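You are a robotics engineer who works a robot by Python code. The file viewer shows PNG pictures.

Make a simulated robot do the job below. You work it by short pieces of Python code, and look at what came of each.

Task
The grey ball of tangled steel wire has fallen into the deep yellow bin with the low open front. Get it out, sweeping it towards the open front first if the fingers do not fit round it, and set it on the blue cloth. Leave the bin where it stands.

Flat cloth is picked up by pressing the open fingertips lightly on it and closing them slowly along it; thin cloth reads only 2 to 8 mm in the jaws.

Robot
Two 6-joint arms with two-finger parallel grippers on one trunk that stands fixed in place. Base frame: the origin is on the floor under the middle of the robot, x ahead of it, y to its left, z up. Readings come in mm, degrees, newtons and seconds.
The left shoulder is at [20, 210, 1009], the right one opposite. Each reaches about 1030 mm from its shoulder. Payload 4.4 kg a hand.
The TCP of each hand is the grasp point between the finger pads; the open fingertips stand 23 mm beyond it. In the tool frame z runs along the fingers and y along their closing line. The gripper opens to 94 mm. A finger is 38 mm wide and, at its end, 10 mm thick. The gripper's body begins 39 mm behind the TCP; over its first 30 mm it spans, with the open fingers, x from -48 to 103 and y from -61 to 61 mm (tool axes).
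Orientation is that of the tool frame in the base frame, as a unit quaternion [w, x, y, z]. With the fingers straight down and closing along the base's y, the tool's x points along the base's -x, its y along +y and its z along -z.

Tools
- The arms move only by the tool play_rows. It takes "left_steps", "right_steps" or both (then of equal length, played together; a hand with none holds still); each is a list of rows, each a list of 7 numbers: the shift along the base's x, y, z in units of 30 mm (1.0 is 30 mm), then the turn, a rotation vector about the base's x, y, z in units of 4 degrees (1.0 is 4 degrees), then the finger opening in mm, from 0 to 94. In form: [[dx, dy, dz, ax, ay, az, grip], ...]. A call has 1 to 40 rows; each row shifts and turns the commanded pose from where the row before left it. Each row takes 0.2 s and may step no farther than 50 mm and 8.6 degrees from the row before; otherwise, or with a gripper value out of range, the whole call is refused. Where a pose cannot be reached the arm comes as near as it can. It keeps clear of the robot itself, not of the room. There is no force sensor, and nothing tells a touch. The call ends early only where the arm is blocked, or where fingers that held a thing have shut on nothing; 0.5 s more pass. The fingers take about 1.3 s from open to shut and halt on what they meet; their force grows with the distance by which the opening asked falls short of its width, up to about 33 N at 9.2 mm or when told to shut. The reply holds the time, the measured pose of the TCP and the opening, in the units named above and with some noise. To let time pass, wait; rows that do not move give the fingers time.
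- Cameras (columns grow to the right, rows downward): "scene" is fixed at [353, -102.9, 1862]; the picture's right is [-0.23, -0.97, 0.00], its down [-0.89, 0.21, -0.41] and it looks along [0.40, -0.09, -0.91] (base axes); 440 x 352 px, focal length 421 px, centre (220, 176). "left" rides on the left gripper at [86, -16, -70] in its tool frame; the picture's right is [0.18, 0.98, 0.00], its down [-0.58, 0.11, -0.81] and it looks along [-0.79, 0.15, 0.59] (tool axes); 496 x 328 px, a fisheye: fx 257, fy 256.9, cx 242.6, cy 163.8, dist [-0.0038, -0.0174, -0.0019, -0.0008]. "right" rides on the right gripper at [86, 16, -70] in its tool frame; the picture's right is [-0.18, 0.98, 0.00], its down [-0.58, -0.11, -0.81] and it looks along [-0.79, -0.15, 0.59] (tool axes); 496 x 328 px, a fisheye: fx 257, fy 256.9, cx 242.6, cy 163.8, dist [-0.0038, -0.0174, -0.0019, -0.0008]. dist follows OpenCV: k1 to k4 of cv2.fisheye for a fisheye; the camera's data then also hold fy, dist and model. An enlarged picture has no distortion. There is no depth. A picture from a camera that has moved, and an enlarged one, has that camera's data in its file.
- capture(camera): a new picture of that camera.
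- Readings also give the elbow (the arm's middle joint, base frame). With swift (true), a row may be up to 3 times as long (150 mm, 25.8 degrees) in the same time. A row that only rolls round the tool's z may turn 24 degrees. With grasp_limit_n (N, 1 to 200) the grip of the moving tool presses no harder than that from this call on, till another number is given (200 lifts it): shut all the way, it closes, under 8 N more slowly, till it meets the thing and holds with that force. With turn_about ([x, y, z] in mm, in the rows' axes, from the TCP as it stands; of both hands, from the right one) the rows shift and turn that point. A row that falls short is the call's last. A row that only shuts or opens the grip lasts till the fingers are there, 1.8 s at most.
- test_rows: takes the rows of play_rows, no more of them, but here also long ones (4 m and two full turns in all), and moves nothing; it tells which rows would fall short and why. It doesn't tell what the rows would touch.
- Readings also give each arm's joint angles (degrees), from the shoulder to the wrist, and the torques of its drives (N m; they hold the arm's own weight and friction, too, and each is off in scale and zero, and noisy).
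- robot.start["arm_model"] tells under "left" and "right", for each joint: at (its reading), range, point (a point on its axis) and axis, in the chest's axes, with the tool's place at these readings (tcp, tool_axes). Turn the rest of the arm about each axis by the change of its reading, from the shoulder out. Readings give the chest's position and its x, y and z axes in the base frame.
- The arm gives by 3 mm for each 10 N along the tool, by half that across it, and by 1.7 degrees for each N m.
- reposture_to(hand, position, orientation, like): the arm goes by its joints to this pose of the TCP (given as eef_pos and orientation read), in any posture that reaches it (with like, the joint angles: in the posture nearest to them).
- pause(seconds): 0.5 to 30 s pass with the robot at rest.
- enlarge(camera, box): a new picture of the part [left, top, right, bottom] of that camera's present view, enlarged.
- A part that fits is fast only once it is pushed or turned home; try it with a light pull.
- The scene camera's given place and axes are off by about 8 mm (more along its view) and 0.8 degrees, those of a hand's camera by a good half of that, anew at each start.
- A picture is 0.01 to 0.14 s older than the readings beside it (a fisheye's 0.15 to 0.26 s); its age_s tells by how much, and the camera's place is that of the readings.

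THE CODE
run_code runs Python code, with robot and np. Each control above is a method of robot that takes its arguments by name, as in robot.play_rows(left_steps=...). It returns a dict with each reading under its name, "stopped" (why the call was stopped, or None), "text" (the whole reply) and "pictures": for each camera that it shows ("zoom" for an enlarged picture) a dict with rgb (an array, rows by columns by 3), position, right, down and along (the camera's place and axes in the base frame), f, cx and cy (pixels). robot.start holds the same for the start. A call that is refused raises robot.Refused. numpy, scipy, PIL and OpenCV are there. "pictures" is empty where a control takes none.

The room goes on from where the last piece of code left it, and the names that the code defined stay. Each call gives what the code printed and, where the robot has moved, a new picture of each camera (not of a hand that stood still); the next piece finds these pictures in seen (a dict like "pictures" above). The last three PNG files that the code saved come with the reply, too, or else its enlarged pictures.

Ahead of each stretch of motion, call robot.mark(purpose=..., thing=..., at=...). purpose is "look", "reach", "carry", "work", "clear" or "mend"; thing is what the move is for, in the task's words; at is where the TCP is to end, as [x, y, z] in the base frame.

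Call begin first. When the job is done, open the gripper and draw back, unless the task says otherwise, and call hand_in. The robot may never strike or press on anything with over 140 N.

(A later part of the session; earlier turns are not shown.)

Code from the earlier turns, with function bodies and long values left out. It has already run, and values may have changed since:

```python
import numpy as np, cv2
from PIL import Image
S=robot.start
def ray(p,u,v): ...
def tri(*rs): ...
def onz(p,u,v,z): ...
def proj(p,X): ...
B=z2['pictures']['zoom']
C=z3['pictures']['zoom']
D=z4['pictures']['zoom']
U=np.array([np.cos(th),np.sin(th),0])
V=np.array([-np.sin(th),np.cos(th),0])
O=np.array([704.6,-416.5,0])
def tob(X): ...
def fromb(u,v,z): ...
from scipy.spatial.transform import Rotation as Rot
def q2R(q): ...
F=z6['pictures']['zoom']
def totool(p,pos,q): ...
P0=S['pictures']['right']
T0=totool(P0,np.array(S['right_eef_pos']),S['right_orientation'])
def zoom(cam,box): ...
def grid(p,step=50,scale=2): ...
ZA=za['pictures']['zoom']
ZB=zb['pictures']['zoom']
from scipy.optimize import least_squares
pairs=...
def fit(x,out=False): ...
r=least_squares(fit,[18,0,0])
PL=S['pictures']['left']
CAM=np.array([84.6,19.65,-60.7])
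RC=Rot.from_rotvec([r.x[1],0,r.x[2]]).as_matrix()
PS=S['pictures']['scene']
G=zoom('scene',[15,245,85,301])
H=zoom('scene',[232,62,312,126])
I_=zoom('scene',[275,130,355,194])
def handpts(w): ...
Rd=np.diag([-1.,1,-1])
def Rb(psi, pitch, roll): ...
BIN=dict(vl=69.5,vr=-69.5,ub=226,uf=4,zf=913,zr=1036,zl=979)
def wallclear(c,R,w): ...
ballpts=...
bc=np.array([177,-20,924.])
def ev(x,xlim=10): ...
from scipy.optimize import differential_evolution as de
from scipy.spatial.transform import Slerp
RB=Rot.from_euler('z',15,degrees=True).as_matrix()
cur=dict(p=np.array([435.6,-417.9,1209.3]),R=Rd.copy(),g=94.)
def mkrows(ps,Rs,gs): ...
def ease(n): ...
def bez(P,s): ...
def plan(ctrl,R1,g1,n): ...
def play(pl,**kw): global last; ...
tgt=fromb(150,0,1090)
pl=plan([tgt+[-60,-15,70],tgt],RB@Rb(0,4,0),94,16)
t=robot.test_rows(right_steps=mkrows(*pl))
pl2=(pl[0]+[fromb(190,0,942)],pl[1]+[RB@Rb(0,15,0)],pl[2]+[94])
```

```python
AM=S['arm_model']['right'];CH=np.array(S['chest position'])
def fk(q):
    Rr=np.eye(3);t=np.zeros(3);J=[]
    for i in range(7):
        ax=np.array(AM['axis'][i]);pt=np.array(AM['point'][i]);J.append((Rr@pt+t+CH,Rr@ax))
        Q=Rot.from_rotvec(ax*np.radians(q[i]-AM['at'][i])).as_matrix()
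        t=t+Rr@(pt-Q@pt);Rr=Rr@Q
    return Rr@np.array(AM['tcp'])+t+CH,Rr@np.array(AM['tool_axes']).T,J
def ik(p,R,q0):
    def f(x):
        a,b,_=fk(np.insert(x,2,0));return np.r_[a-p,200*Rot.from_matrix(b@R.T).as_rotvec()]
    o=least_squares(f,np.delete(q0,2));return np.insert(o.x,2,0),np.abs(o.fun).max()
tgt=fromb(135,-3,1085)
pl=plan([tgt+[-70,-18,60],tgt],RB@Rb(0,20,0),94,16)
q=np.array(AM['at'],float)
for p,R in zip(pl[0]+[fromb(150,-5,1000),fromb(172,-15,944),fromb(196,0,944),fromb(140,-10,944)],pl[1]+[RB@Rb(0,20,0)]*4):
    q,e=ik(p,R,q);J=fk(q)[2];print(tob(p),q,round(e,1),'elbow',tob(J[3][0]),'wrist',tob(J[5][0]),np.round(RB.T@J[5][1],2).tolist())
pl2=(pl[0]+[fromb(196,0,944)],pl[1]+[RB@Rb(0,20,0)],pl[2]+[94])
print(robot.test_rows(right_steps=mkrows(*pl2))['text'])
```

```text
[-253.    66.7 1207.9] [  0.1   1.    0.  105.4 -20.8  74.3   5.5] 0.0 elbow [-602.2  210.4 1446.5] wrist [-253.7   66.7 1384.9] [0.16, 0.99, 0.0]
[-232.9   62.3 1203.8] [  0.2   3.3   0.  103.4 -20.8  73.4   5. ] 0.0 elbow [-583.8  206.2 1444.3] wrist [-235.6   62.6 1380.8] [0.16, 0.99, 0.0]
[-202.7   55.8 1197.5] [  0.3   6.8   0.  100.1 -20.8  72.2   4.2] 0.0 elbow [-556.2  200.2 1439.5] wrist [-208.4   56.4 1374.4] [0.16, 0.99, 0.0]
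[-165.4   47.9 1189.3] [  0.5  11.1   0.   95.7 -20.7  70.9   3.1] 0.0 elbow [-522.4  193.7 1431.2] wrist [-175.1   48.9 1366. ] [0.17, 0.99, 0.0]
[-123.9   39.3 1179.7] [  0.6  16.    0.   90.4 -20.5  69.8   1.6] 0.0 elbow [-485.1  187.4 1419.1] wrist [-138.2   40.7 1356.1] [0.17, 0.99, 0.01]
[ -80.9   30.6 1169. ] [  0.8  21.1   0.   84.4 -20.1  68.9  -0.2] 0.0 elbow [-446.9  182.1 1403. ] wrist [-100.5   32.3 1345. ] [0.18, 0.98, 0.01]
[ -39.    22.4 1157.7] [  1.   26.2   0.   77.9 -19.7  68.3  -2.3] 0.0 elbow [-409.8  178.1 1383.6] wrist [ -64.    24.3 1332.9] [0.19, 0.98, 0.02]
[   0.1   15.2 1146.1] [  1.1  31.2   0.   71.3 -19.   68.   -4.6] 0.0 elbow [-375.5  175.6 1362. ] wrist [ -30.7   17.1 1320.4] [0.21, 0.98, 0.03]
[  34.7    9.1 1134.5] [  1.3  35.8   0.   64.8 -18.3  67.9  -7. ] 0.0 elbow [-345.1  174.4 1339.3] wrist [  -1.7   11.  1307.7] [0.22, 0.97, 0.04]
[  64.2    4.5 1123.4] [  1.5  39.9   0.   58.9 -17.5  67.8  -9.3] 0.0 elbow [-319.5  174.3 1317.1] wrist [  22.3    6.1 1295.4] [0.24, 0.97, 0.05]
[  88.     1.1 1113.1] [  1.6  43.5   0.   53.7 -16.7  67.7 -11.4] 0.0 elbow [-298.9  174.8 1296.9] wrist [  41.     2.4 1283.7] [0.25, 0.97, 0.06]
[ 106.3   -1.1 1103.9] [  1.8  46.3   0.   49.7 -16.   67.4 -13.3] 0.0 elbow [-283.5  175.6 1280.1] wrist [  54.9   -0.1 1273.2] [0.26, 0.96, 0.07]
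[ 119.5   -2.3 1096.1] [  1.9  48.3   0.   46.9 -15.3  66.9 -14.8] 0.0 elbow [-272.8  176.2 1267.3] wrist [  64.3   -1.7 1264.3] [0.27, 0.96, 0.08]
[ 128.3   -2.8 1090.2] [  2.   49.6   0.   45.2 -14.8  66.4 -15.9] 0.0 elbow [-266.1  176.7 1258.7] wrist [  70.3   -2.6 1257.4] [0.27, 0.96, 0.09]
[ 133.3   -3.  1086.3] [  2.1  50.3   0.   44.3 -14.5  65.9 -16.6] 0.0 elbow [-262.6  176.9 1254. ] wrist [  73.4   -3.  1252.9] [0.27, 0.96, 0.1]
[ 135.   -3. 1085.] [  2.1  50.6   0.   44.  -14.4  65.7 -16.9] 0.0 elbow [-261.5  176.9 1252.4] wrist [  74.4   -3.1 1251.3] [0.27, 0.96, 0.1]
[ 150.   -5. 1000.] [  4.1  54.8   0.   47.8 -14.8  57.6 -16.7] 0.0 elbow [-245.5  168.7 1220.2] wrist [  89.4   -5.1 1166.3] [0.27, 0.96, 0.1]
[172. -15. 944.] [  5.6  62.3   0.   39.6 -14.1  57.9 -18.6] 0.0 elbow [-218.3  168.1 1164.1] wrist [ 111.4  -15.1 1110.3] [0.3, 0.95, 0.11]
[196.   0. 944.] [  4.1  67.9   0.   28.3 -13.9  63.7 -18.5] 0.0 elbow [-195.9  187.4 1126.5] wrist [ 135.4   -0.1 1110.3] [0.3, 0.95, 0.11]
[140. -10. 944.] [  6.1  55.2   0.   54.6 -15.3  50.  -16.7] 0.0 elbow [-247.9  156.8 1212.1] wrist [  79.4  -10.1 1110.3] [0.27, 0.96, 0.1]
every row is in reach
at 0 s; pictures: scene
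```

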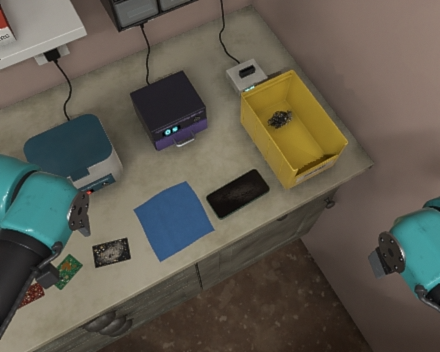

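```python
tgt=fromb(88,-3,1080)
pl=plan([tgt+[-60,-16,70],tgt],RB@Rb(0,20,0),94,14)
print(np.linalg.norm(np.array(mkrows(*pl))[:,:3],axis=1).max()*30)
robot.mark(purpose='reach',thing='grey ball of tangled steel wire',at=tgt.tolist())
play(pl)
def cal(p,pos=None,R=None):
    pos=cur['p'] if pos is None else pos;R=cur['R'] if R is None else R
    r=dict(p);r['position']=pos+R@CAM
    for k in('right','down','along'): r[k]=R@RC@T0[k]
    return r
```

```text
45.78050460634446
stopped None t 3.3 pos [ 791.  -397.4 1081.7] bin [  88.4   -3.9 1081.7] err [ 0.6 -0.8  1.7] [ 0.   0.  -0.1] open 94.2
[3.3, 42.0, 0.0, 61.2, -15.1, 57.2, -15.7] [-12.96, -32.63, -0.06, -10.05, -0.98, -0.33, -0.08] [362.1, -337.3, 1305.3]
at 3 s; pictures: scene, right
```

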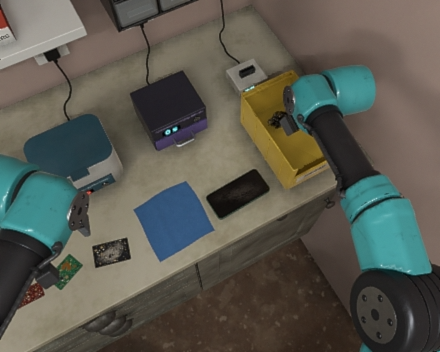

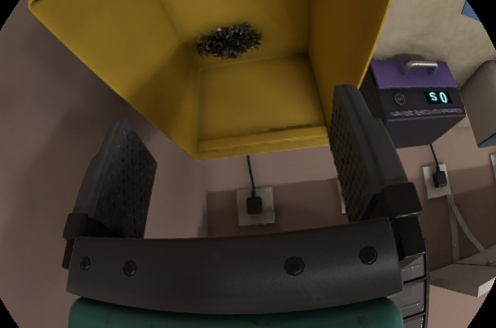

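```python
K1=zoom('right',[180,0,285,80]);K2=zoom('right',[170,10,350,175]);K3=zoom('scene',[240,55,390,175])
ps=[]
for i in range(8):
    c=robot.capture(camera='right');ps.append(c['pictures']['right']['position'])
print(c.keys());print(np.array(ps).mean(0),np.array(ps).std(0),cur['p']+cur['R']@[86,16,-70])
K0=c['pictures']['right']
pose1=(cur['p'].copy(),cur['R'].copy())
Image.fromarray(grid(K1)).save('a.png');Image.fromarray(grid(K2)).save('b.png');Image.fromarray(grid(K3)).save('c.png')
```

```text
dict_keys(['stopped', 'text', 'taken', 'pictures'])
[ 685.7 -408.8 1117.4] [0. 0. 0.] [ 685.1 -408.3 1116.4]
at 3 s; pictures: a.png, b.png, c.png
```

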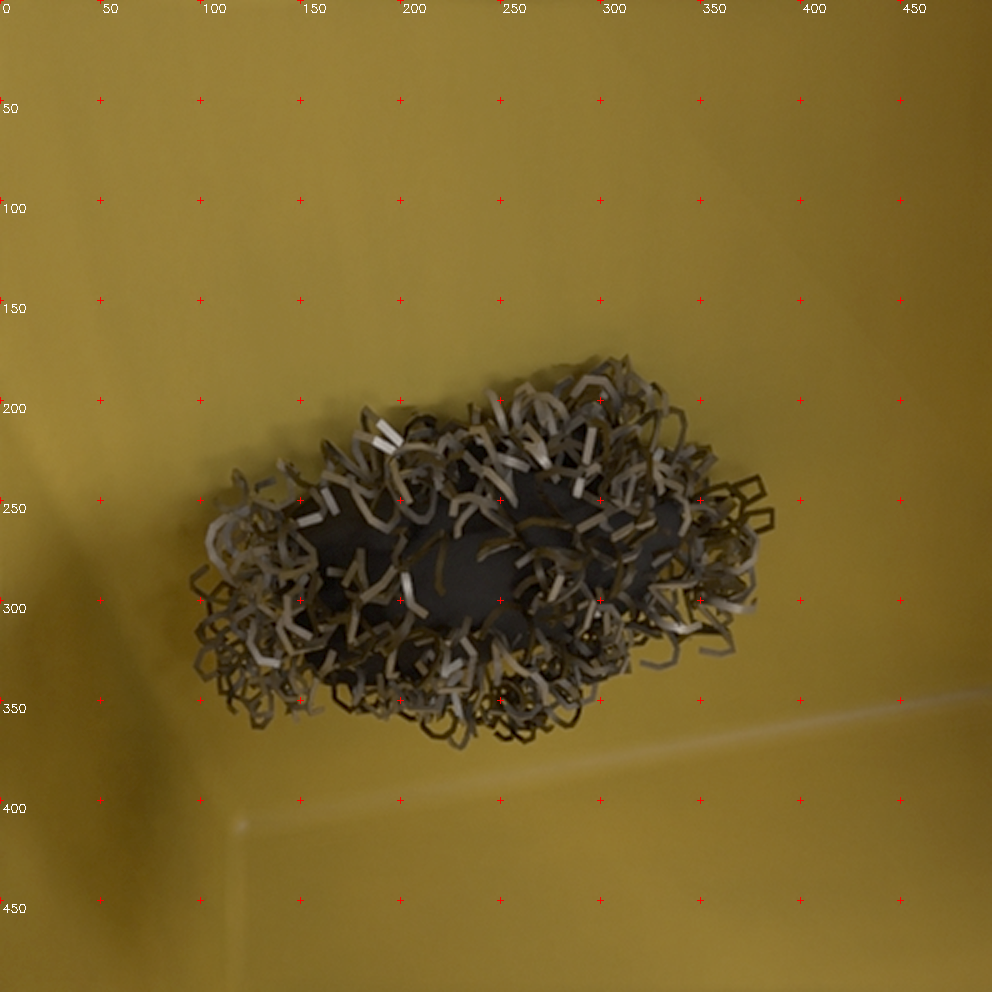

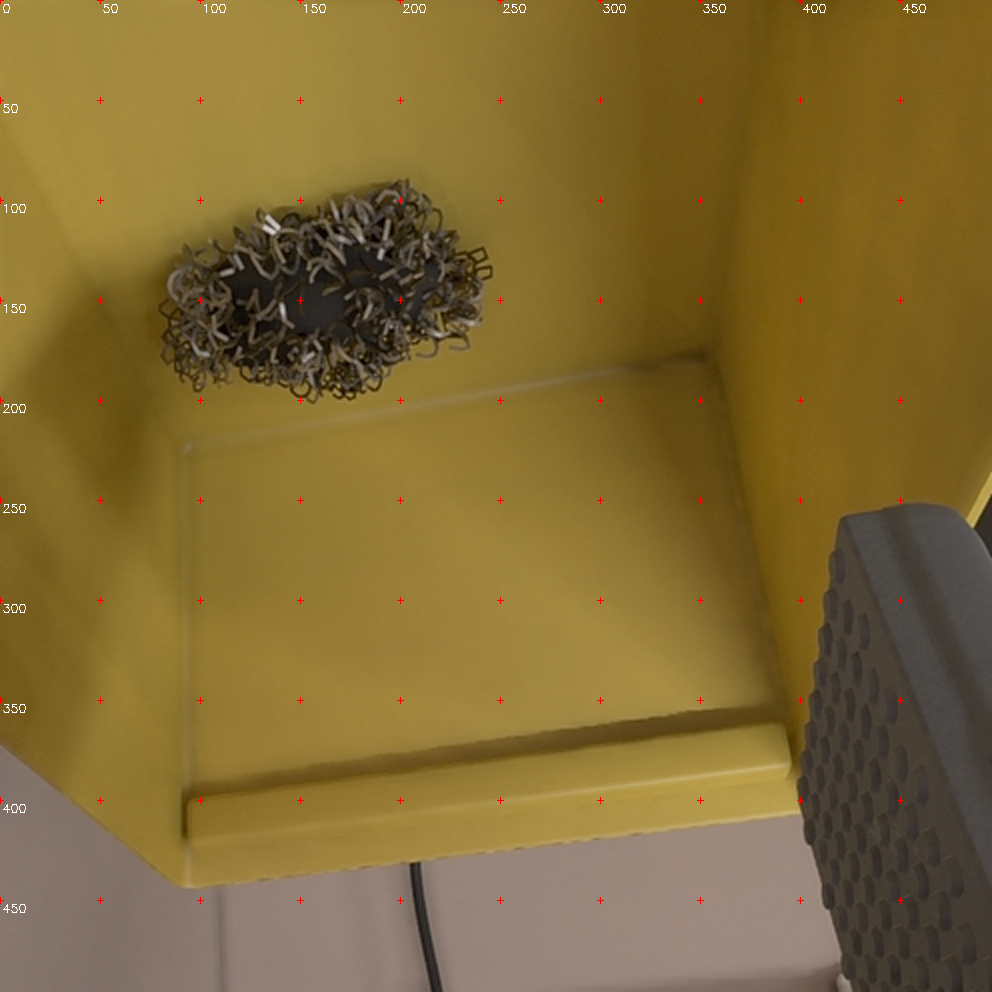

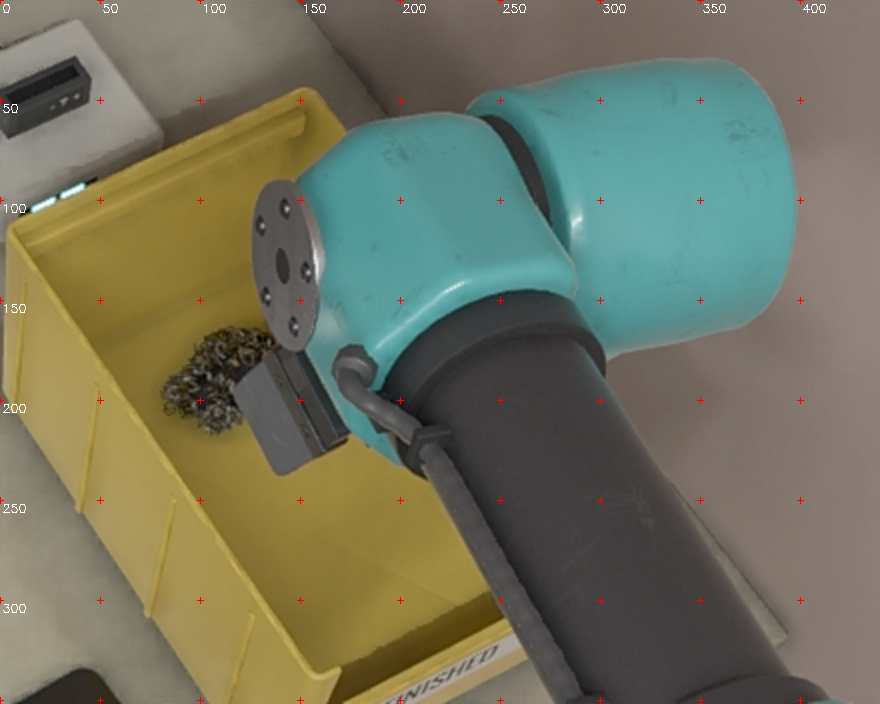

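```python
pose0=(np.array([435.6,-417.9,1209.3]),Rd.copy())
pose1=(pose1[0]+[0.4,-0.4,0.8],pose1[1])
obs={ # name: [(pic,kind,uv,sigma_px)]
'floorBR':[(C,'s',(254,18),6),(H,'s',(291,210.5),4),(D,0,(149,326),5),(K1,1,(120.5,412.5),6)],
'topBR':[(H,'s',(334,44),4),(B,0,(204,443),2),(K2,1,(92,444),3)],
'ledgeRup':[(H,'s',(330,70),3),(B,0,(205,430),2),(K2,1,(94,421),3)],
'ledgeRlo':[(H,'s',(327,87),3),(B,0,(204,414),2),(K2,1,(94,399),2)],
'ledgeLup':[(H,'s',(68,193),4),(B,0,(401,393),2),(K2,1,(395,385),2)],
'ledgeLlo':[(B,0,(396,376),2),(K2,1,(393,362),2)],
'FLflange':[(I_,'s',(126.5,215),2),(B,0,(312,224),1.5),(D,0,(399,166),4)],
'FRflange':[(I_,'s',(383,79),2),(B,0,(76,288),1.5)],
'lblR':[(I_,'s',(324.5,162.5),1.5),(B,0,(92,185.5),1)],
'lblL':[(I_,'s',(123,268),1.5),(B,0,(273,129.5),1)],
'lblL2':[(I_,'s',(113,290.5),1.5),(B,0,(267,97),1)],
'lblR2':[(I_,'s',(311,185),1.5),(B,0,(91.5,153),1)],
'FLbot':[(I_,'s',(63,328),4),(B,0,(293,49),3)],
'topBL':[(H,'s',(52,173),4),(B,0,(411,402),2)],
'hex':[(C,'s',(118,225),4),(D,0,(330,217),5),(K1,1,(378,258),4)],
}
names=list(obs)
poses={0:pose0,1:pose1}
def camfix(p,kind,x):
    r=dict(p)
    if kind=='s':
        Q=Rot.from_rotvec(x[3:6]).as_matrix();r['position']=p['position']+x[:3]
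        for k in('right','down','along'): r[k]=Q@p[k]
    else:
        pos,R=poses[kind] if kind in poses else (np.zeros(3),np.eye(3));Q=Rot.from_rotvec(x[9:12]).as_matrix();r['position']=pos+R@(np.array([86,16,-70])+x[6:9])
        for k in('right','down','along'): r[k]=R@Q@T0[k]
    return r
gp={'tip_in':(19,47.1,22.5),'padbase_in':(18.6,47.1,-28.3),'screw_o':(27,38.2,-47.5),'screw_i':(27,21,-47.5),'bar_top':(26.3,46,-39),'carr':(20.5,60.3,-37),'slide':(19.4,58.1,-48.5)}
gn=list(gp)
def res(x):
    out=[];X=x[12:12+3*len(names)].reshape(-1,3);Gp=x[12+3*len(names):].reshape(-1,3)
    for n,P in zip(names,X):
        for p,k,uv,s in obs[n]: out+=list((proj(camfix(p,k,x),P)-uv)/s)
    for n,P in zip(gn,Gp):
        a,b=pairs[n]
        out+=list((proj(camfix(ZA,'t',x),P*[1,-1,1])-a)/1.0)+list((proj(camfix(ZB,'t',x),P)-b)/1.0)
    out+=list((Gp[0]-gp['tip_in'])/[1,0.3,1])+[(Gp[1][0]-Gp[0][0])/0.4,(Gp[1][1]-47.1)/0.3,(Gp[4][2]+39)/1.5]
    for p,k,uv,tp in[(K3,1,(117,191),(-18.5,56,22.5)),(K3,1,(138,238),(18.5,56,22.5)),(F,0,(245,178),(-18.5,56,22.5)),(F,0,(269,240),(18.5,56,22.5))]:
        out+=list((proj(camfix(p,'s',x),poses[k][0]+poses[k][1]@tp)-uv)/2.5)
    out+=list(x[:3]/7)+list(x[3:6]/0.01)+list(x[6:9]/6)+list(x[9:12]/0.006)
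    return np.array(out)
x0=np.r_[np.zeros(12),np.concatenate([tri(*[ray(p,*uv) for p,k,uv,s in obs[n]])[0] for n in names]),np.array(list(gp.values())).ravel()]
o=least_squares(res,x0,x_scale='jac');xb=o.x
print('cost',o.cost,len(o.fun)-len(x0));print(xb[:3],np.degrees(xb[3:6]),xb[6:9],np.degrees(xb[9:12]))
for n,P in zip(names,xb[12:12+3*len(names)].reshape(-1,3)): print(n,tob(P))
print(xb[12+3*len(names):].reshape(-1,3))
k1=camfix(K1,1,xb);k2=camfix(K2,1,xb);cC=camfix(C,'s',xb);cD=camfix(D,0,xb)
zf=xb[14]
print('floor BL',tob(onz(k2,356,176,zf)),'L edge',tob(onz(k2,380,20,zf)),'R edge',tob(onz(k2,3,62,zf)))
k0=camfix(K0,1,xb)
Image.fromarray(grid(K0,scale=3)).save('a.png')
```

```text
cost 11.006980463020803 52
[-0.8  9.6  1.9] [ 0.2 -0.4 -0.4] [-0.5  4.   9.5] [-0.5 -0.4 -0.2]
floorBR [238.  -66.2 903.9]
topBR [ 241.9  -71.6 1024.2]
ledgeRup [ 235.7  -67.7 1015.9]
ledgeRlo [ 234.7  -67.2 1004.7]
ledgeLup [ 235.7   69.8 1016.7]
ledgeLlo [ 234.4   70.2 1006. ]
FLflange [   9.    64.9 1024.3]
FRflange [   9.7  -61.3 1024.3]
lblR [  9.2 -50.9 958.6]
lblL [  9.1  54.4 959.1]
lblL2 [  9.4  54.5 934.7]
lblR2 [ 10.3 -51.7 933.1]
FLbot [ 14.2  72.2 901.2]
topBL [ 243.8   74.4 1021.9]
hex [190.   15.9 911.5]
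[[ 19.4  47.1  22.3]
 [ 19.4  47.2 -28.7]
 [ 27.7  38.4 -47.8]
 [ 27.6  21.1 -47.8]
 [ 27.1  46.1 -39.1]
 [ 21.5  60.2 -37.5]
 [ 20.5  57.9 -48.9]]
floor BL [238.3  69.5 903.9] L edge [158.7  70.8 903.9] R edge [143.  -68.1 903.9]
at 3 s; pictures: a.png
```

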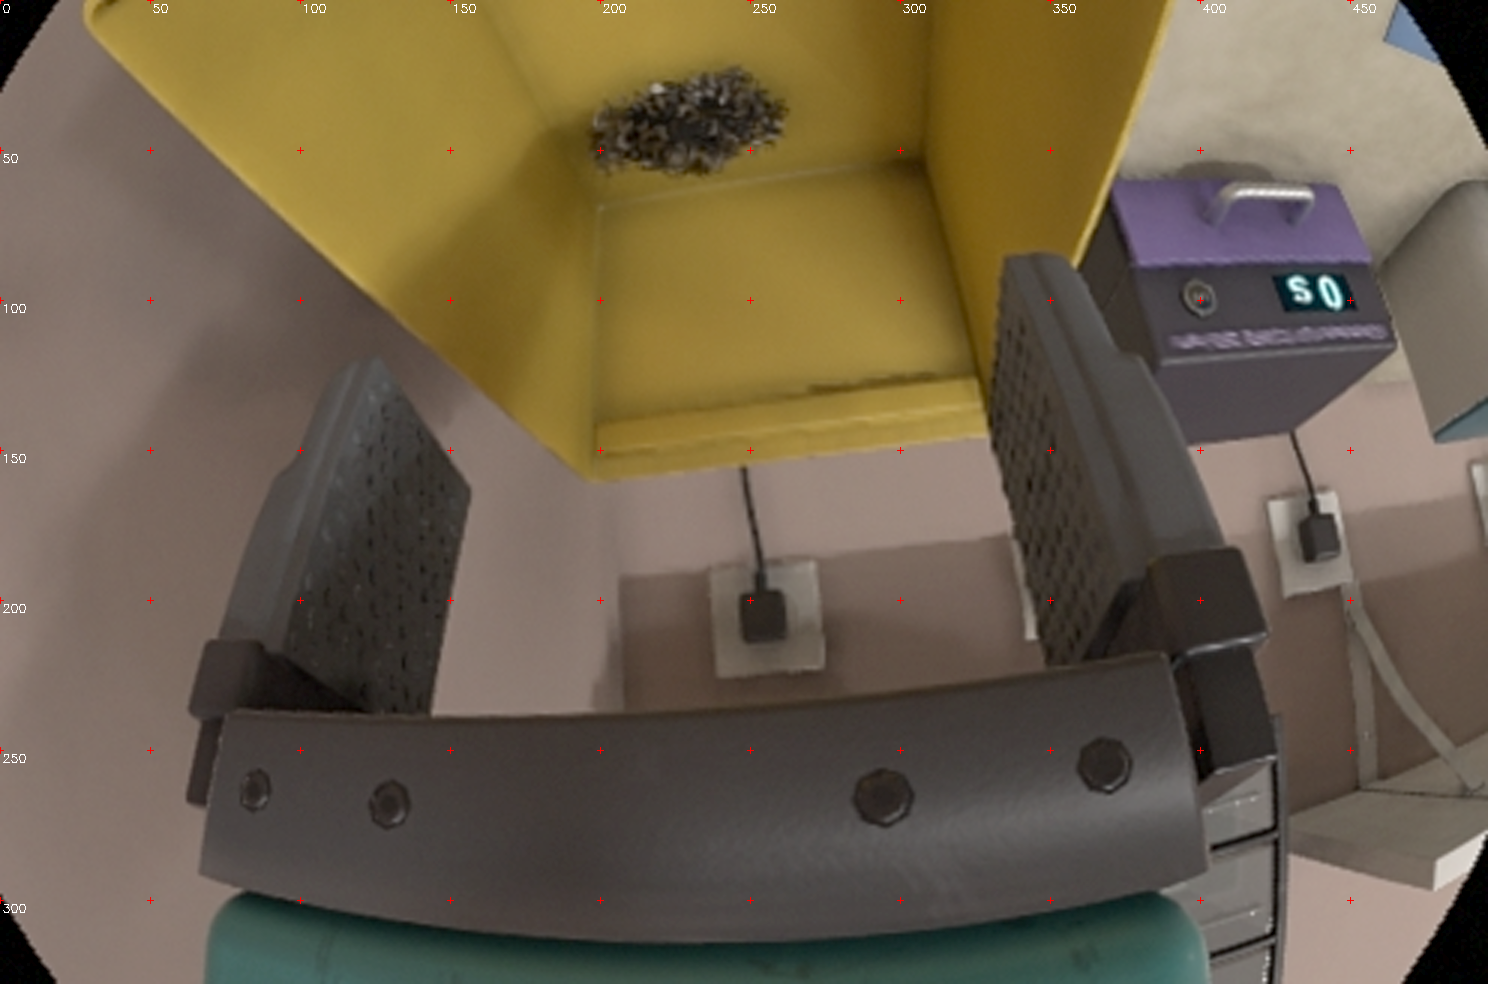

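```python
def mask(p,k=21):
    im=p['rgb'].astype(float)
    m=((im[...,2]/(im[...,0]+1)>0.5)|(im[...,0]<50)).astype(np.uint8)
    m=cv2.morphologyEx(m,cv2.MORPH_CLOSE,cv2.getStructuringElement(cv2.MORPH_ELLIPSE,(k,k)))
    n,l,st,ce=cv2.connectedComponentsWithStats(m)
    i=1+np.argmax(st[1:,4]);m=(l==i).astype(np.uint8)
    from scipy.ndimage import binary_fill_holes
    return binary_fill_holes(m)
def projN(p,X):
    X=X-p['position'];z=X@p['along'];return np.c_[p['cx']+p['f']*(X@p['right'])/z,p['cy']+p['f']*(X@p['down'])/z]
uu,vv,zz=np.meshgrid(np.arange(140,235),np.arange(-70,35),np.arange(895,960),indexing='ij')
Xg=O+uu.reshape(-1,1)*U+vv.reshape(-1,1)*V+zz.reshape(-1,1)*[0,0,1]
ok=np.ones(len(Xg),bool)
for p in(cC,cD,k1):
    m=mask(p);uv=np.round(projN(p,Xg)).astype(int)
    ok&=m[np.clip(uv[:,1],0,m.shape[0]-1),np.clip(uv[:,0],0,m.shape[1]-1)]
ok=ok.reshape(uu.shape)
for z in range(0,50,3):
    s=ok[:,:,z]
    if s.any(): print(895+z,s.sum(),'u',uu[:,:,z][s].min(),uu[:,:,z][s].max(),'v',vv[:,:,z][s].min(),vv[:,:,z][s].max())
def ortho(p,z,ur=(140,245),vr=(-75,35),s=4):
    a,b=np.meshgrid(np.arange(ur[1],ur[0],-1/s),np.arange(vr[1],vr[0],-1/s),indexing='ij')
    uv=projN(p,O+a.reshape(-1,1)*U+b.reshape(-1,1)*V+[0,0,z]).reshape(*a.shape,2).astype(np.float32)
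    return (255*(cv2.remap(p['rgb'],uv[...,0],uv[...,1],cv2.INTER_LINEAR)/255.)**.7).astype(np.uint8)
Image.fromarray(np.vstack([np.hstack([ortho(p,z) for p in(cC,k1,cD)]) for z in(912,922)])).save('a.png')
BIN=dict(vl=71.5,vr=-69,ub=240,uf=12,zf=902.5,zr=1025,zl=968)
s=ok[:,:,913-895];from scipy.spatial import ConvexHull
bp=np.c_[uu[:,:,0][s],vv[:,:,0][s]];bc=np.r_[bp.mean(0),913];bp=bp[ConvexHull(bp).vertices];ballpts=np.c_[bp,np.full(len(bp),913)];print(bc,bp.tolist())
for xl in(3,10):
  for pb in[(-45,0),(0,45)]:
    o=de(lambda x:-ev(x,xl)[0],[(140,220),(-25,10),pb,(16,25),(-3,12),(60,94)],seed=1,maxiter=80,tol=1e-3)
    m,d,tc,c=ev(o.x,xl);print(xl,o.x,round(m,1),{k:round(float(v),1) for k,v in d.items()},tc,c)
```

```text
895 1663 u 185 222 v -60 8
898 1855 u 181 221 v -60 9
901 2042 u 177 219 v -60 12
904 2228 u 173 218 v -59 15
907 2375 u 170 217 v -58 16
910 2456 u 168 215 v -57 16
913 2441 u 166 213 v -54 16
916 2397 u 165 212 v -53 16
919 2280 u 164 210 v -52 17
922 2051 u 162 208 v -50 17
925 1825 u 161 204 v -48 17
928 1599 u 160 198 v -46 17
931 1377 u 158 194 v -43 17
934 1182 u 157 189 v -40 17
937 974 u 156 184 v -38 17
940 776 u 154 180 v -37 17
943 605 u 153 175 v -28 17
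[189.1 -19.2 913. ] [[187, 16], [170, 7], [168, 3], [166, -24], [166, -25], [168, -31], [170, -36], [175, -48], [176, -49], [189, -54], [201, -54], [202, -53], [213, -27], [213, -17], [212, -11], [203, 8], [201, 11], [199, 13], [190, 16]]
3 [186.7 -16.9 -18.8  16.    5.4  71.1] -1.0 {'l': 11.1, 'r': 1.0, 'b': 15.6, 'f': 54.1, 'fl': 3.0, 'bl': 3.2, 'br': 1.0} [ 3.  -1.4 20. ] [186.7 -16.9 933. ]
3 [186.5  -7.6   0.   16.   -0.   93.8] -1.1 {'l': 18.2, 'r': 0.5, 'b': 19.7, 'f': 49.8, 'fl': 3.0, 'bl': 23.3, 'br': 0.5} [  3.  -11.6  19.8] [186.5  -7.6 932.8]
10 [190.2 -18.2 -12.3  24.7   5.3  71.7] 0.5 {'l': 25.2, 'r': 0.5, 'b': 14.4, 'f': 41.3, 'fl': 3.0, 'bl': 2.3, 'br': 0.5} [10.  -1.2 19. ] [190.2 -18.2 934.4]
10 [193.4 -17.8   0.   16.2   1.4  73.4] 1.0 {'l': 37.5, 'r': 1.0, 'b': 13.1, 'f': 55.6, 'fl': 3.0, 'bl': 2.4, 'br': 1.0} [10.  -0.9 19. ] [193.4 -17.8 934. ]
at 3 s; pictures: a.png
```

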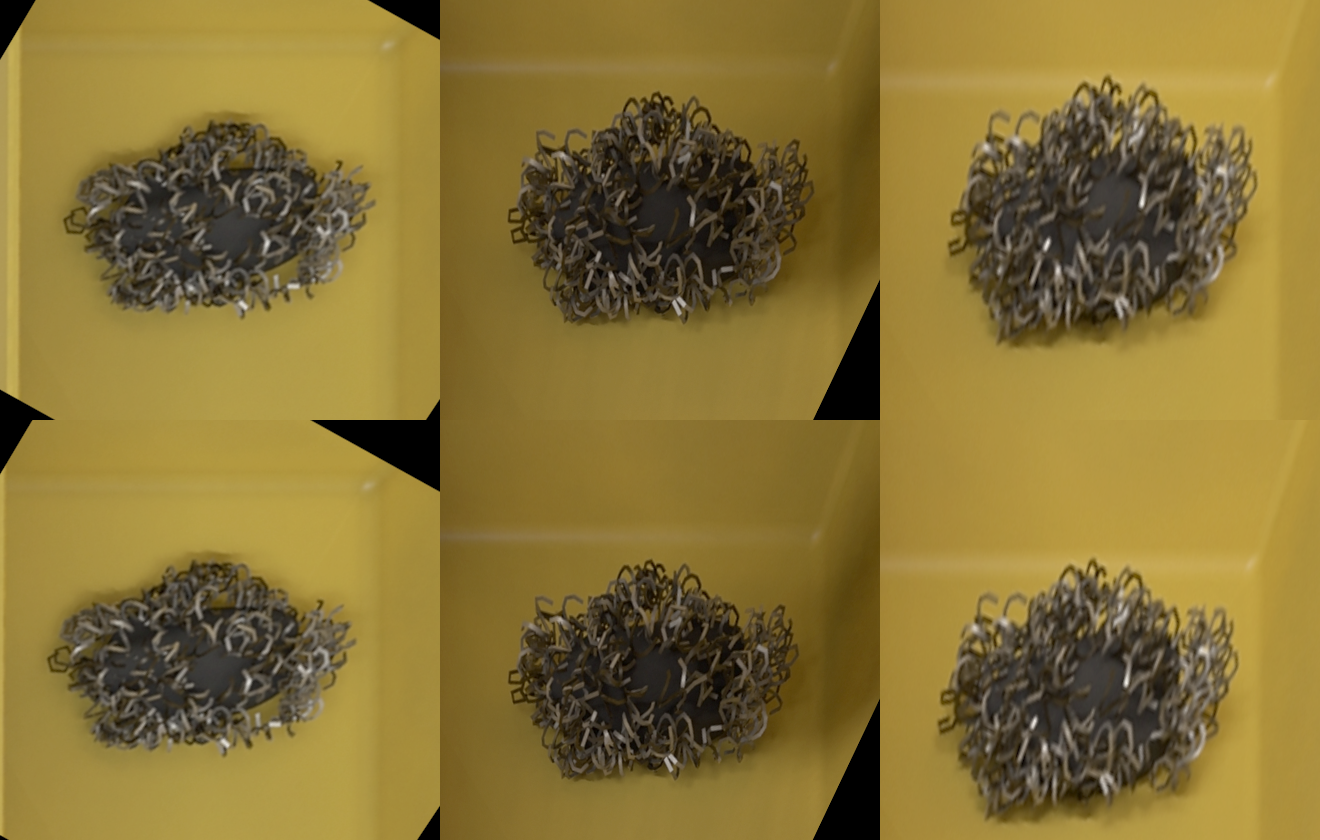

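```python
k3=camfix(K3,'s',xb);im=grid(K3)
for P in handpts(94):
    a=proj(k3,pose1[0]+pose1[1]@P);cv2.circle(im,(int(2*a[0]),int(2*a[1])),1,(255,255,255) if P[2]>-60 else (255,0,255),-1)
Image.fromarray(im).save('a.png')
tt=camfix(P0,'t',xb)
for a in[(68,326),(402,326)]:
    o_,d=ray(tt,*a);d2=d[:2]/np.linalg.norm(d[:2]);print('tangent dist',o_[0]*d2[1]-o_[1]*d2[0],d2.tolist(),d[2])
def check(pl,ws=None):
    q=np.array(last['right_joint angles'],float)
    for i,(p,R,g) in enumerate(zip(*pl)):
        q,e=ik(p,R,q);J=fk(q)[2]
        print(tob(p),{k:round(float(v),1) for k,v in wallclear(tob(p),RB.T@R,g if ws is None else ws[i]).items()},'wz',round(J[5][0][2]),round(J[5][1][2],2),'elb',round(q[3]),round(e,1),g)
tgt=fromb(200,-15,972)
pl=plan([fromb(170,-10,1030),tgt],RB@Rb(0,30,2),42,11)
check(pl,[94,94,94,85,70,55,42,42,42,42,42])
print(robot.test_rows(right_steps=mkrows(*pl))['text'])
```

```text
tangent dist -49.25370569409678 [-0.6779674155302603, -0.7350919557981977] -0.09718157628586786
tangent dist 51.51293759433156 [-0.9220985052904553, 0.386955225499163] -0.09207431350862345
[  91.8   -3.3 1077.7] {'l': 30.3, 'r': 26.0, 'b': 122.4, 'f': 107.4, 'fl': 147.0} wz 1244 0.09 elb 60 0.0 42
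[ 101.9   -4.2 1071.2] {'l': 25.9, 'r': 19.7, 'b': 110.7, 'f': 109.8, 'fl': 140.3} wz 1237 0.1 elb 59 0.0 42
[ 116.2   -5.5 1061.5] {'l': 21.6, 'r': 10.5, 'b': 94.2, 'f': 100.6, 'fl': 130.2} wz 1226 0.1 elb 56 0.0 42
[ 132.6   -7.  1049.2] {'l': 26.3, 'r': 9.2, 'b': 75.6, 'f': 85.7, 'fl': 117.6} wz 1212 0.1 elb 53 0.0 42
[ 149.1   -8.7 1035.3] {'l': 33.3, 'r': 13.4, 'b': 58.0, 'f': 70.5, 'fl': 103.3} wz 1197 0.11 elb 50 0.0 42
[ 164.4  -10.3 1020.6] {'l': 39.1, 'r': 19.0, 'b': 48.5, 'f': 59.6, 'fl': 88.4} wz 1180 0.12 elb 46 0.0 42
[ 177.3  -11.8 1006.1] {'l': 36.4, 'r': 12.0, 'b': 35.3, 'f': 55.1, 'fl': 73.8} wz 1164 0.12 elb 44 0.0 42
[187.3 -13.1 992.9] {'l': 37.3, 'r': 10.0, 'b': 25.1, 'f': 56.6, 'fl': 60.3} wz 1149 0.13 elb 42 0.0 42
[194.4 -14.1 982. ] {'l': 35.6, 'r': 9.1, 'b': 17.8, 'f': 58.2, 'fl': 49.2} wz 1137 0.13 elb 40 0.0 42
[198.6 -14.8 974.7] {'l': 35.6, 'r': 7.2, 'b': 13.5, 'f': 55.1, 'fl': 41.8} wz 1128 0.14 elb 40 0.0 42
[200. -15. 972.] {'l': 35.6, 'r': 6.8, 'b': 12.0, 'f': 54.2, 'fl': 39.0} wz 1125 0.14 elb 39 0.0 42
every row is in reach
at 3 s; pictures: scene, a.png
```

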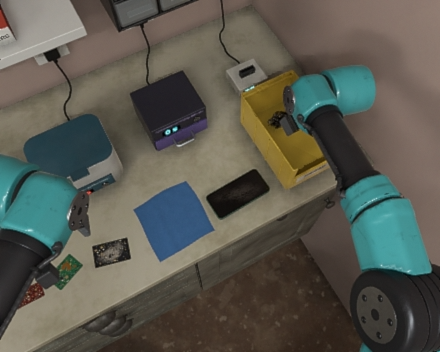

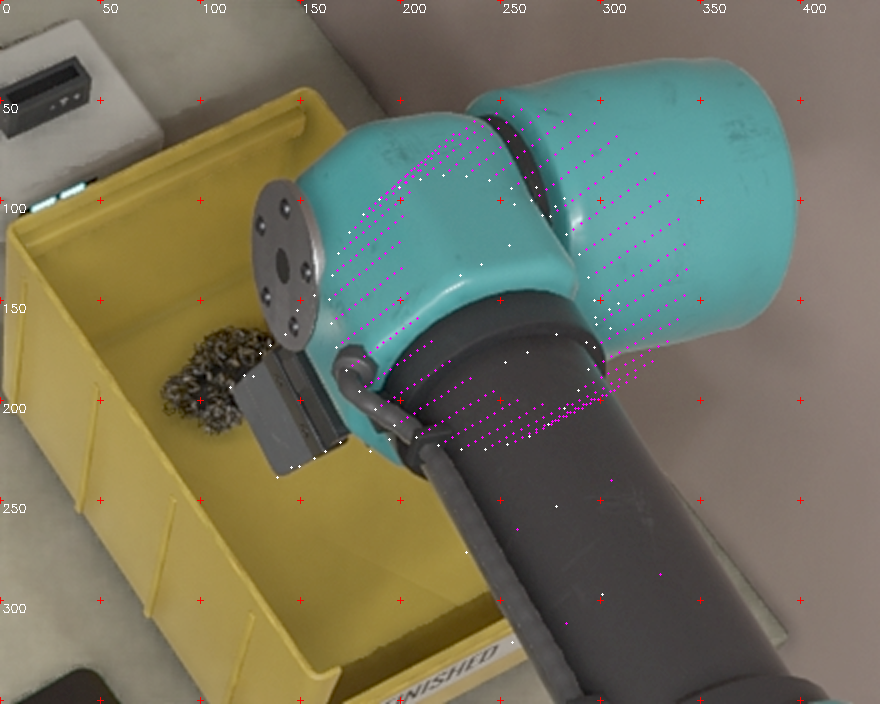

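```python
tgt=fromb(201,-14.5,970)
pl=plan([fromb(170,-8,1035),tgt],RB@Rb(0,30,3),42,11)
robot.mark(purpose='reach',thing='grey ball of tangled steel wire',at=fromb(208,-15,940).tolist())
play(pl)
poses[2]=((cur['p']+np.array(last['right_eef_pos']))/2,cur['R'].copy())
L1=zoom('right',[90,0,400,200]);L3=zoom('scene',[230,55,380,195])
Image.fromarray(grid(L1)).save('a.png');Image.fromarray(grid(L3)).save('b.png')
```

```text
stopped None t 6.0 pos [ 903.2 -378.6  969.5] bin [201.6 -14.8 969.5] err [ 0.7 -0.1 -0.5] [-0.3  0.1 -0.2] open 42.5
[4.6, 61.0, 0.0, 41.2, -14.1, 47.5, -19.0] [-15.66, -39.1, 0.11, -10.13, -1.04, -0.61, -0.07] [445.7, -307.5, 1175.7]
at 6 s; pictures: scene, right, a.png, b.png
```

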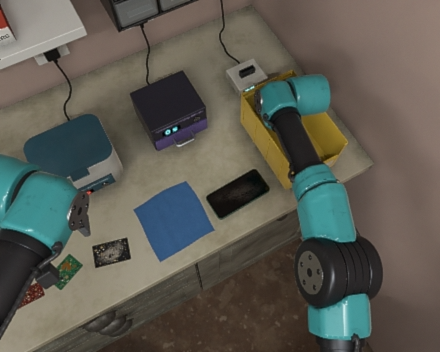

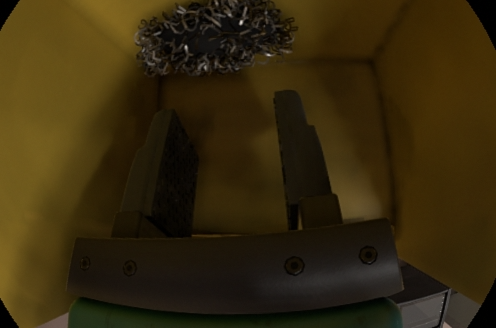

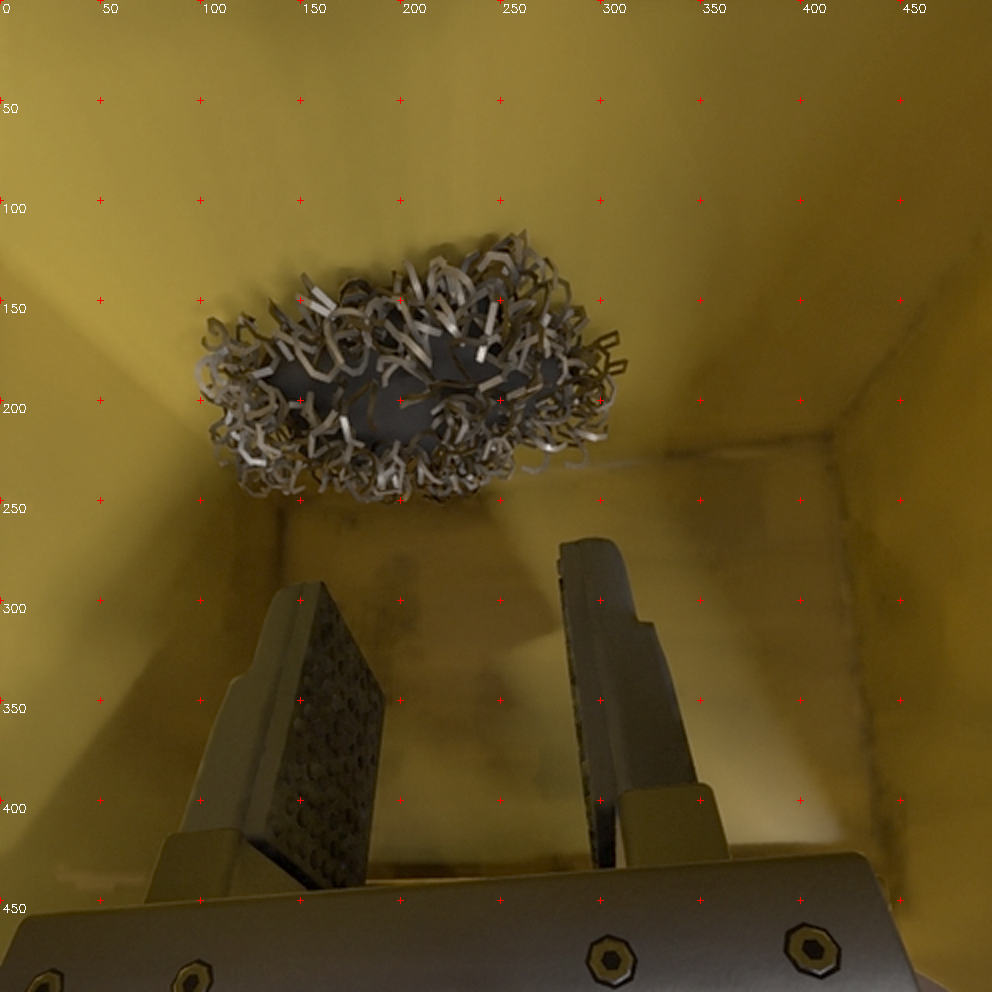

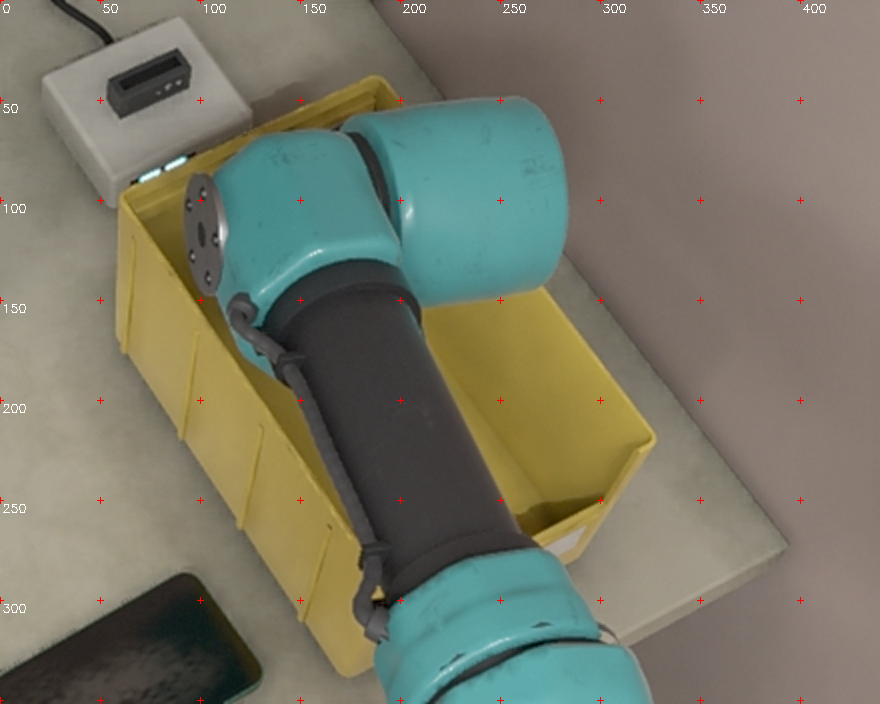

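```python
l1=camfix(L1,2,xb)
print('BL',*[tob(a) if i==0 else a for i,a in enumerate(tri(ray(l1,417,217),ray(k2,356,176)))])
ft={'hex':((307,182),(378,258)),'bar':((160,147),(195,216)),'dot':((241,177),(289,244)),'strip':((172.5,213),(203.5,293)),'wr':((129,231),(134,331)),'hook':((293,232),(366,325)),'hook2':((272,233),(337,331)),'front':((262,116),(313,178))}
for n,(a,b) in ft.items():
    X,e=tri(ray(l1,*a),ray(k1,*b));print(n,tob(X),e)
for a in[(417,217),(350,227),(300,233),(460,160),(20,163),(90,215)]: print(a,tob(onz(l1,*a,903.5)))
def overlay(p,pts,scale=2):
    im=grid(p)
    for P in pts:
        a=proj(p,fromb(*P))
        if np.abs(a).max()<2000: cv2.circle(im,(int(2*a[0]),int(2*a[1])),2,(0,255,255),-1)
    return im
edge=[(239,v,902.5) for v in range(-69,72,10)]+[(u,v,902.5) for u in range(159,240,10) for v in(-69,71.5)]+[(239,v,z) for z in range(912,1020,10) for v in(-69,71.5)]
Image.fromarray(overlay(l1,edge)).save('a.png')
l3=camfix(L3,'s',xb)
print(proj(l3,tri(ray(camfix(H,'s',xb),52,173),ray(camfix(B,0,xb),411,402))[0]),proj(l3,onz(camfix(I_,'s',xb),63,328,901)))
```

```text
BL [236.8  69.5 904.7] [0.4, 0.4]
hex [189.8  16.1 912.5] [0.2, 0.2]
bar [165.6 -23.7 914.1] [0.6, 0.6]
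dot [174.4  -3.7 918.8] [0.0, 0.0]
strip [176.4 -25.1 925.6] [0.3, 0.3]
wr [186.7 -45.2 923. ] [0.2, 0.2]
hook [196.7  11.1 925.3] [0.1, 0.1]
hook2 [199.    3.7 923.5] [0.1, 0.1]
front [175.9   3.2 899.5] [0.1, 0.1]
(417, 217) [238.3  70.6 903.5]
(350, 227) [239.9  40.7 903.5]
(300, 233) [239.6  16.6 903.5]
(460, 160) [202.8  70.2 903.5]
(20, 163) [172.5 -74.8 903.5]
(90, 215) [202.6 -72.1 903.5]
[59.3 97.6] [173.4 338.6]
at 6 s; pictures: a.png
```

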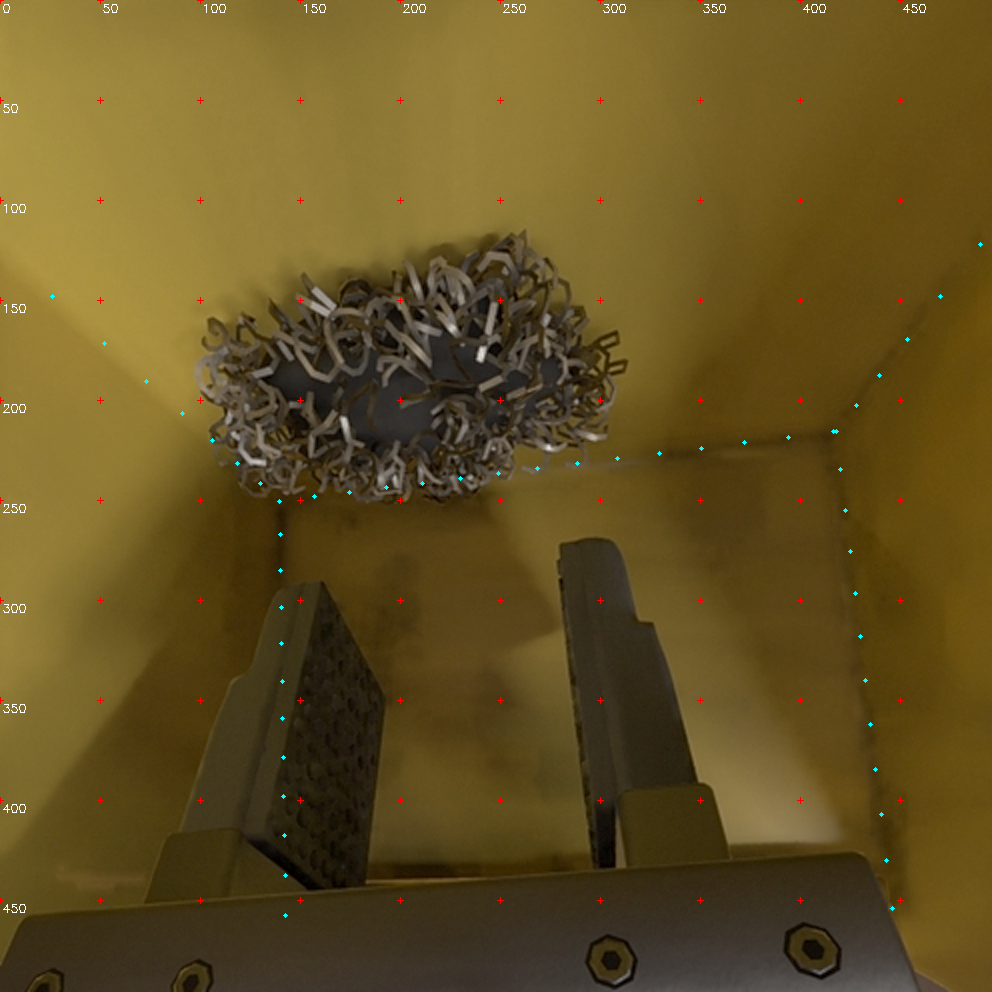

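```python
tgt=fromb(207,-15,943)
pl=plan([fromb(207.5,-15,958),tgt],cur['R'],42,5)
check(pl)
play(pl)
poses[3]=((cur['p']+np.array(last['right_eef_pos']))/2,cur['R'].copy())
M1=zoom('right',[70,0,420,200]);M3=zoom('scene',[230,55,380,195])
m1=camfix(M1,3,xb)
Image.fromarray(overlay(m1,edge+[(189.8,16.1,912.5),(165.6,-23.7,914.1),(174.4,-3.7,918.8),(186.7,-45.2,923)])).save('a.png');Image.fromarray(grid(M3)).save('b.png')
```

```text
[202.3 -14.6 967.5] {'l': 34.0, 'r': 8.1, 'b': 9.8, 'f': 53.6, 'fl': 34.0} wz 1121 0.12 elb 40 0.0 42
[204.7 -14.8 961.2] {'l': 33.9, 'r': 7.9, 'b': 7.3, 'f': 53.2, 'fl': 27.7} wz 1114 0.12 elb 39 0.0 42
[206.5 -14.9 953.2] {'l': 33.6, 'r': 7.8, 'b': 5.6, 'f': 52.8, 'fl': 19.7} wz 1106 0.12 elb 39 0.0 42
[207.  -15.  946.1] {'l': 33.3, 'r': 7.7, 'b': 5.0, 'f': 52.4, 'fl': 12.6} wz 1099 0.12 elb 39 0.0 42
[207. -15. 943.] {'l': 33.1, 'r': 7.7, 'b': 5.0, 'f': 52.2, 'fl': 9.5} wz 1096 0.12 elb 39 0.0 42
stopped None t 7.4 pos [ 908.3 -378.6  944. ] bin [206.6 -16.1 944. ] err [-0.1 -1.2  1. ] [-0.3  0.1 -0.2] open 42.5
[5.2, 63.3, 0.0, 39.9, -13.9, 46.2, -19.5] [-15.27, -38.93, 0.03, -9.99, -0.96, -0.67, -0.08] [454.0, -304.0, 1157.2]
at 7 s; pictures: scene, right, a.png, b.png
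```

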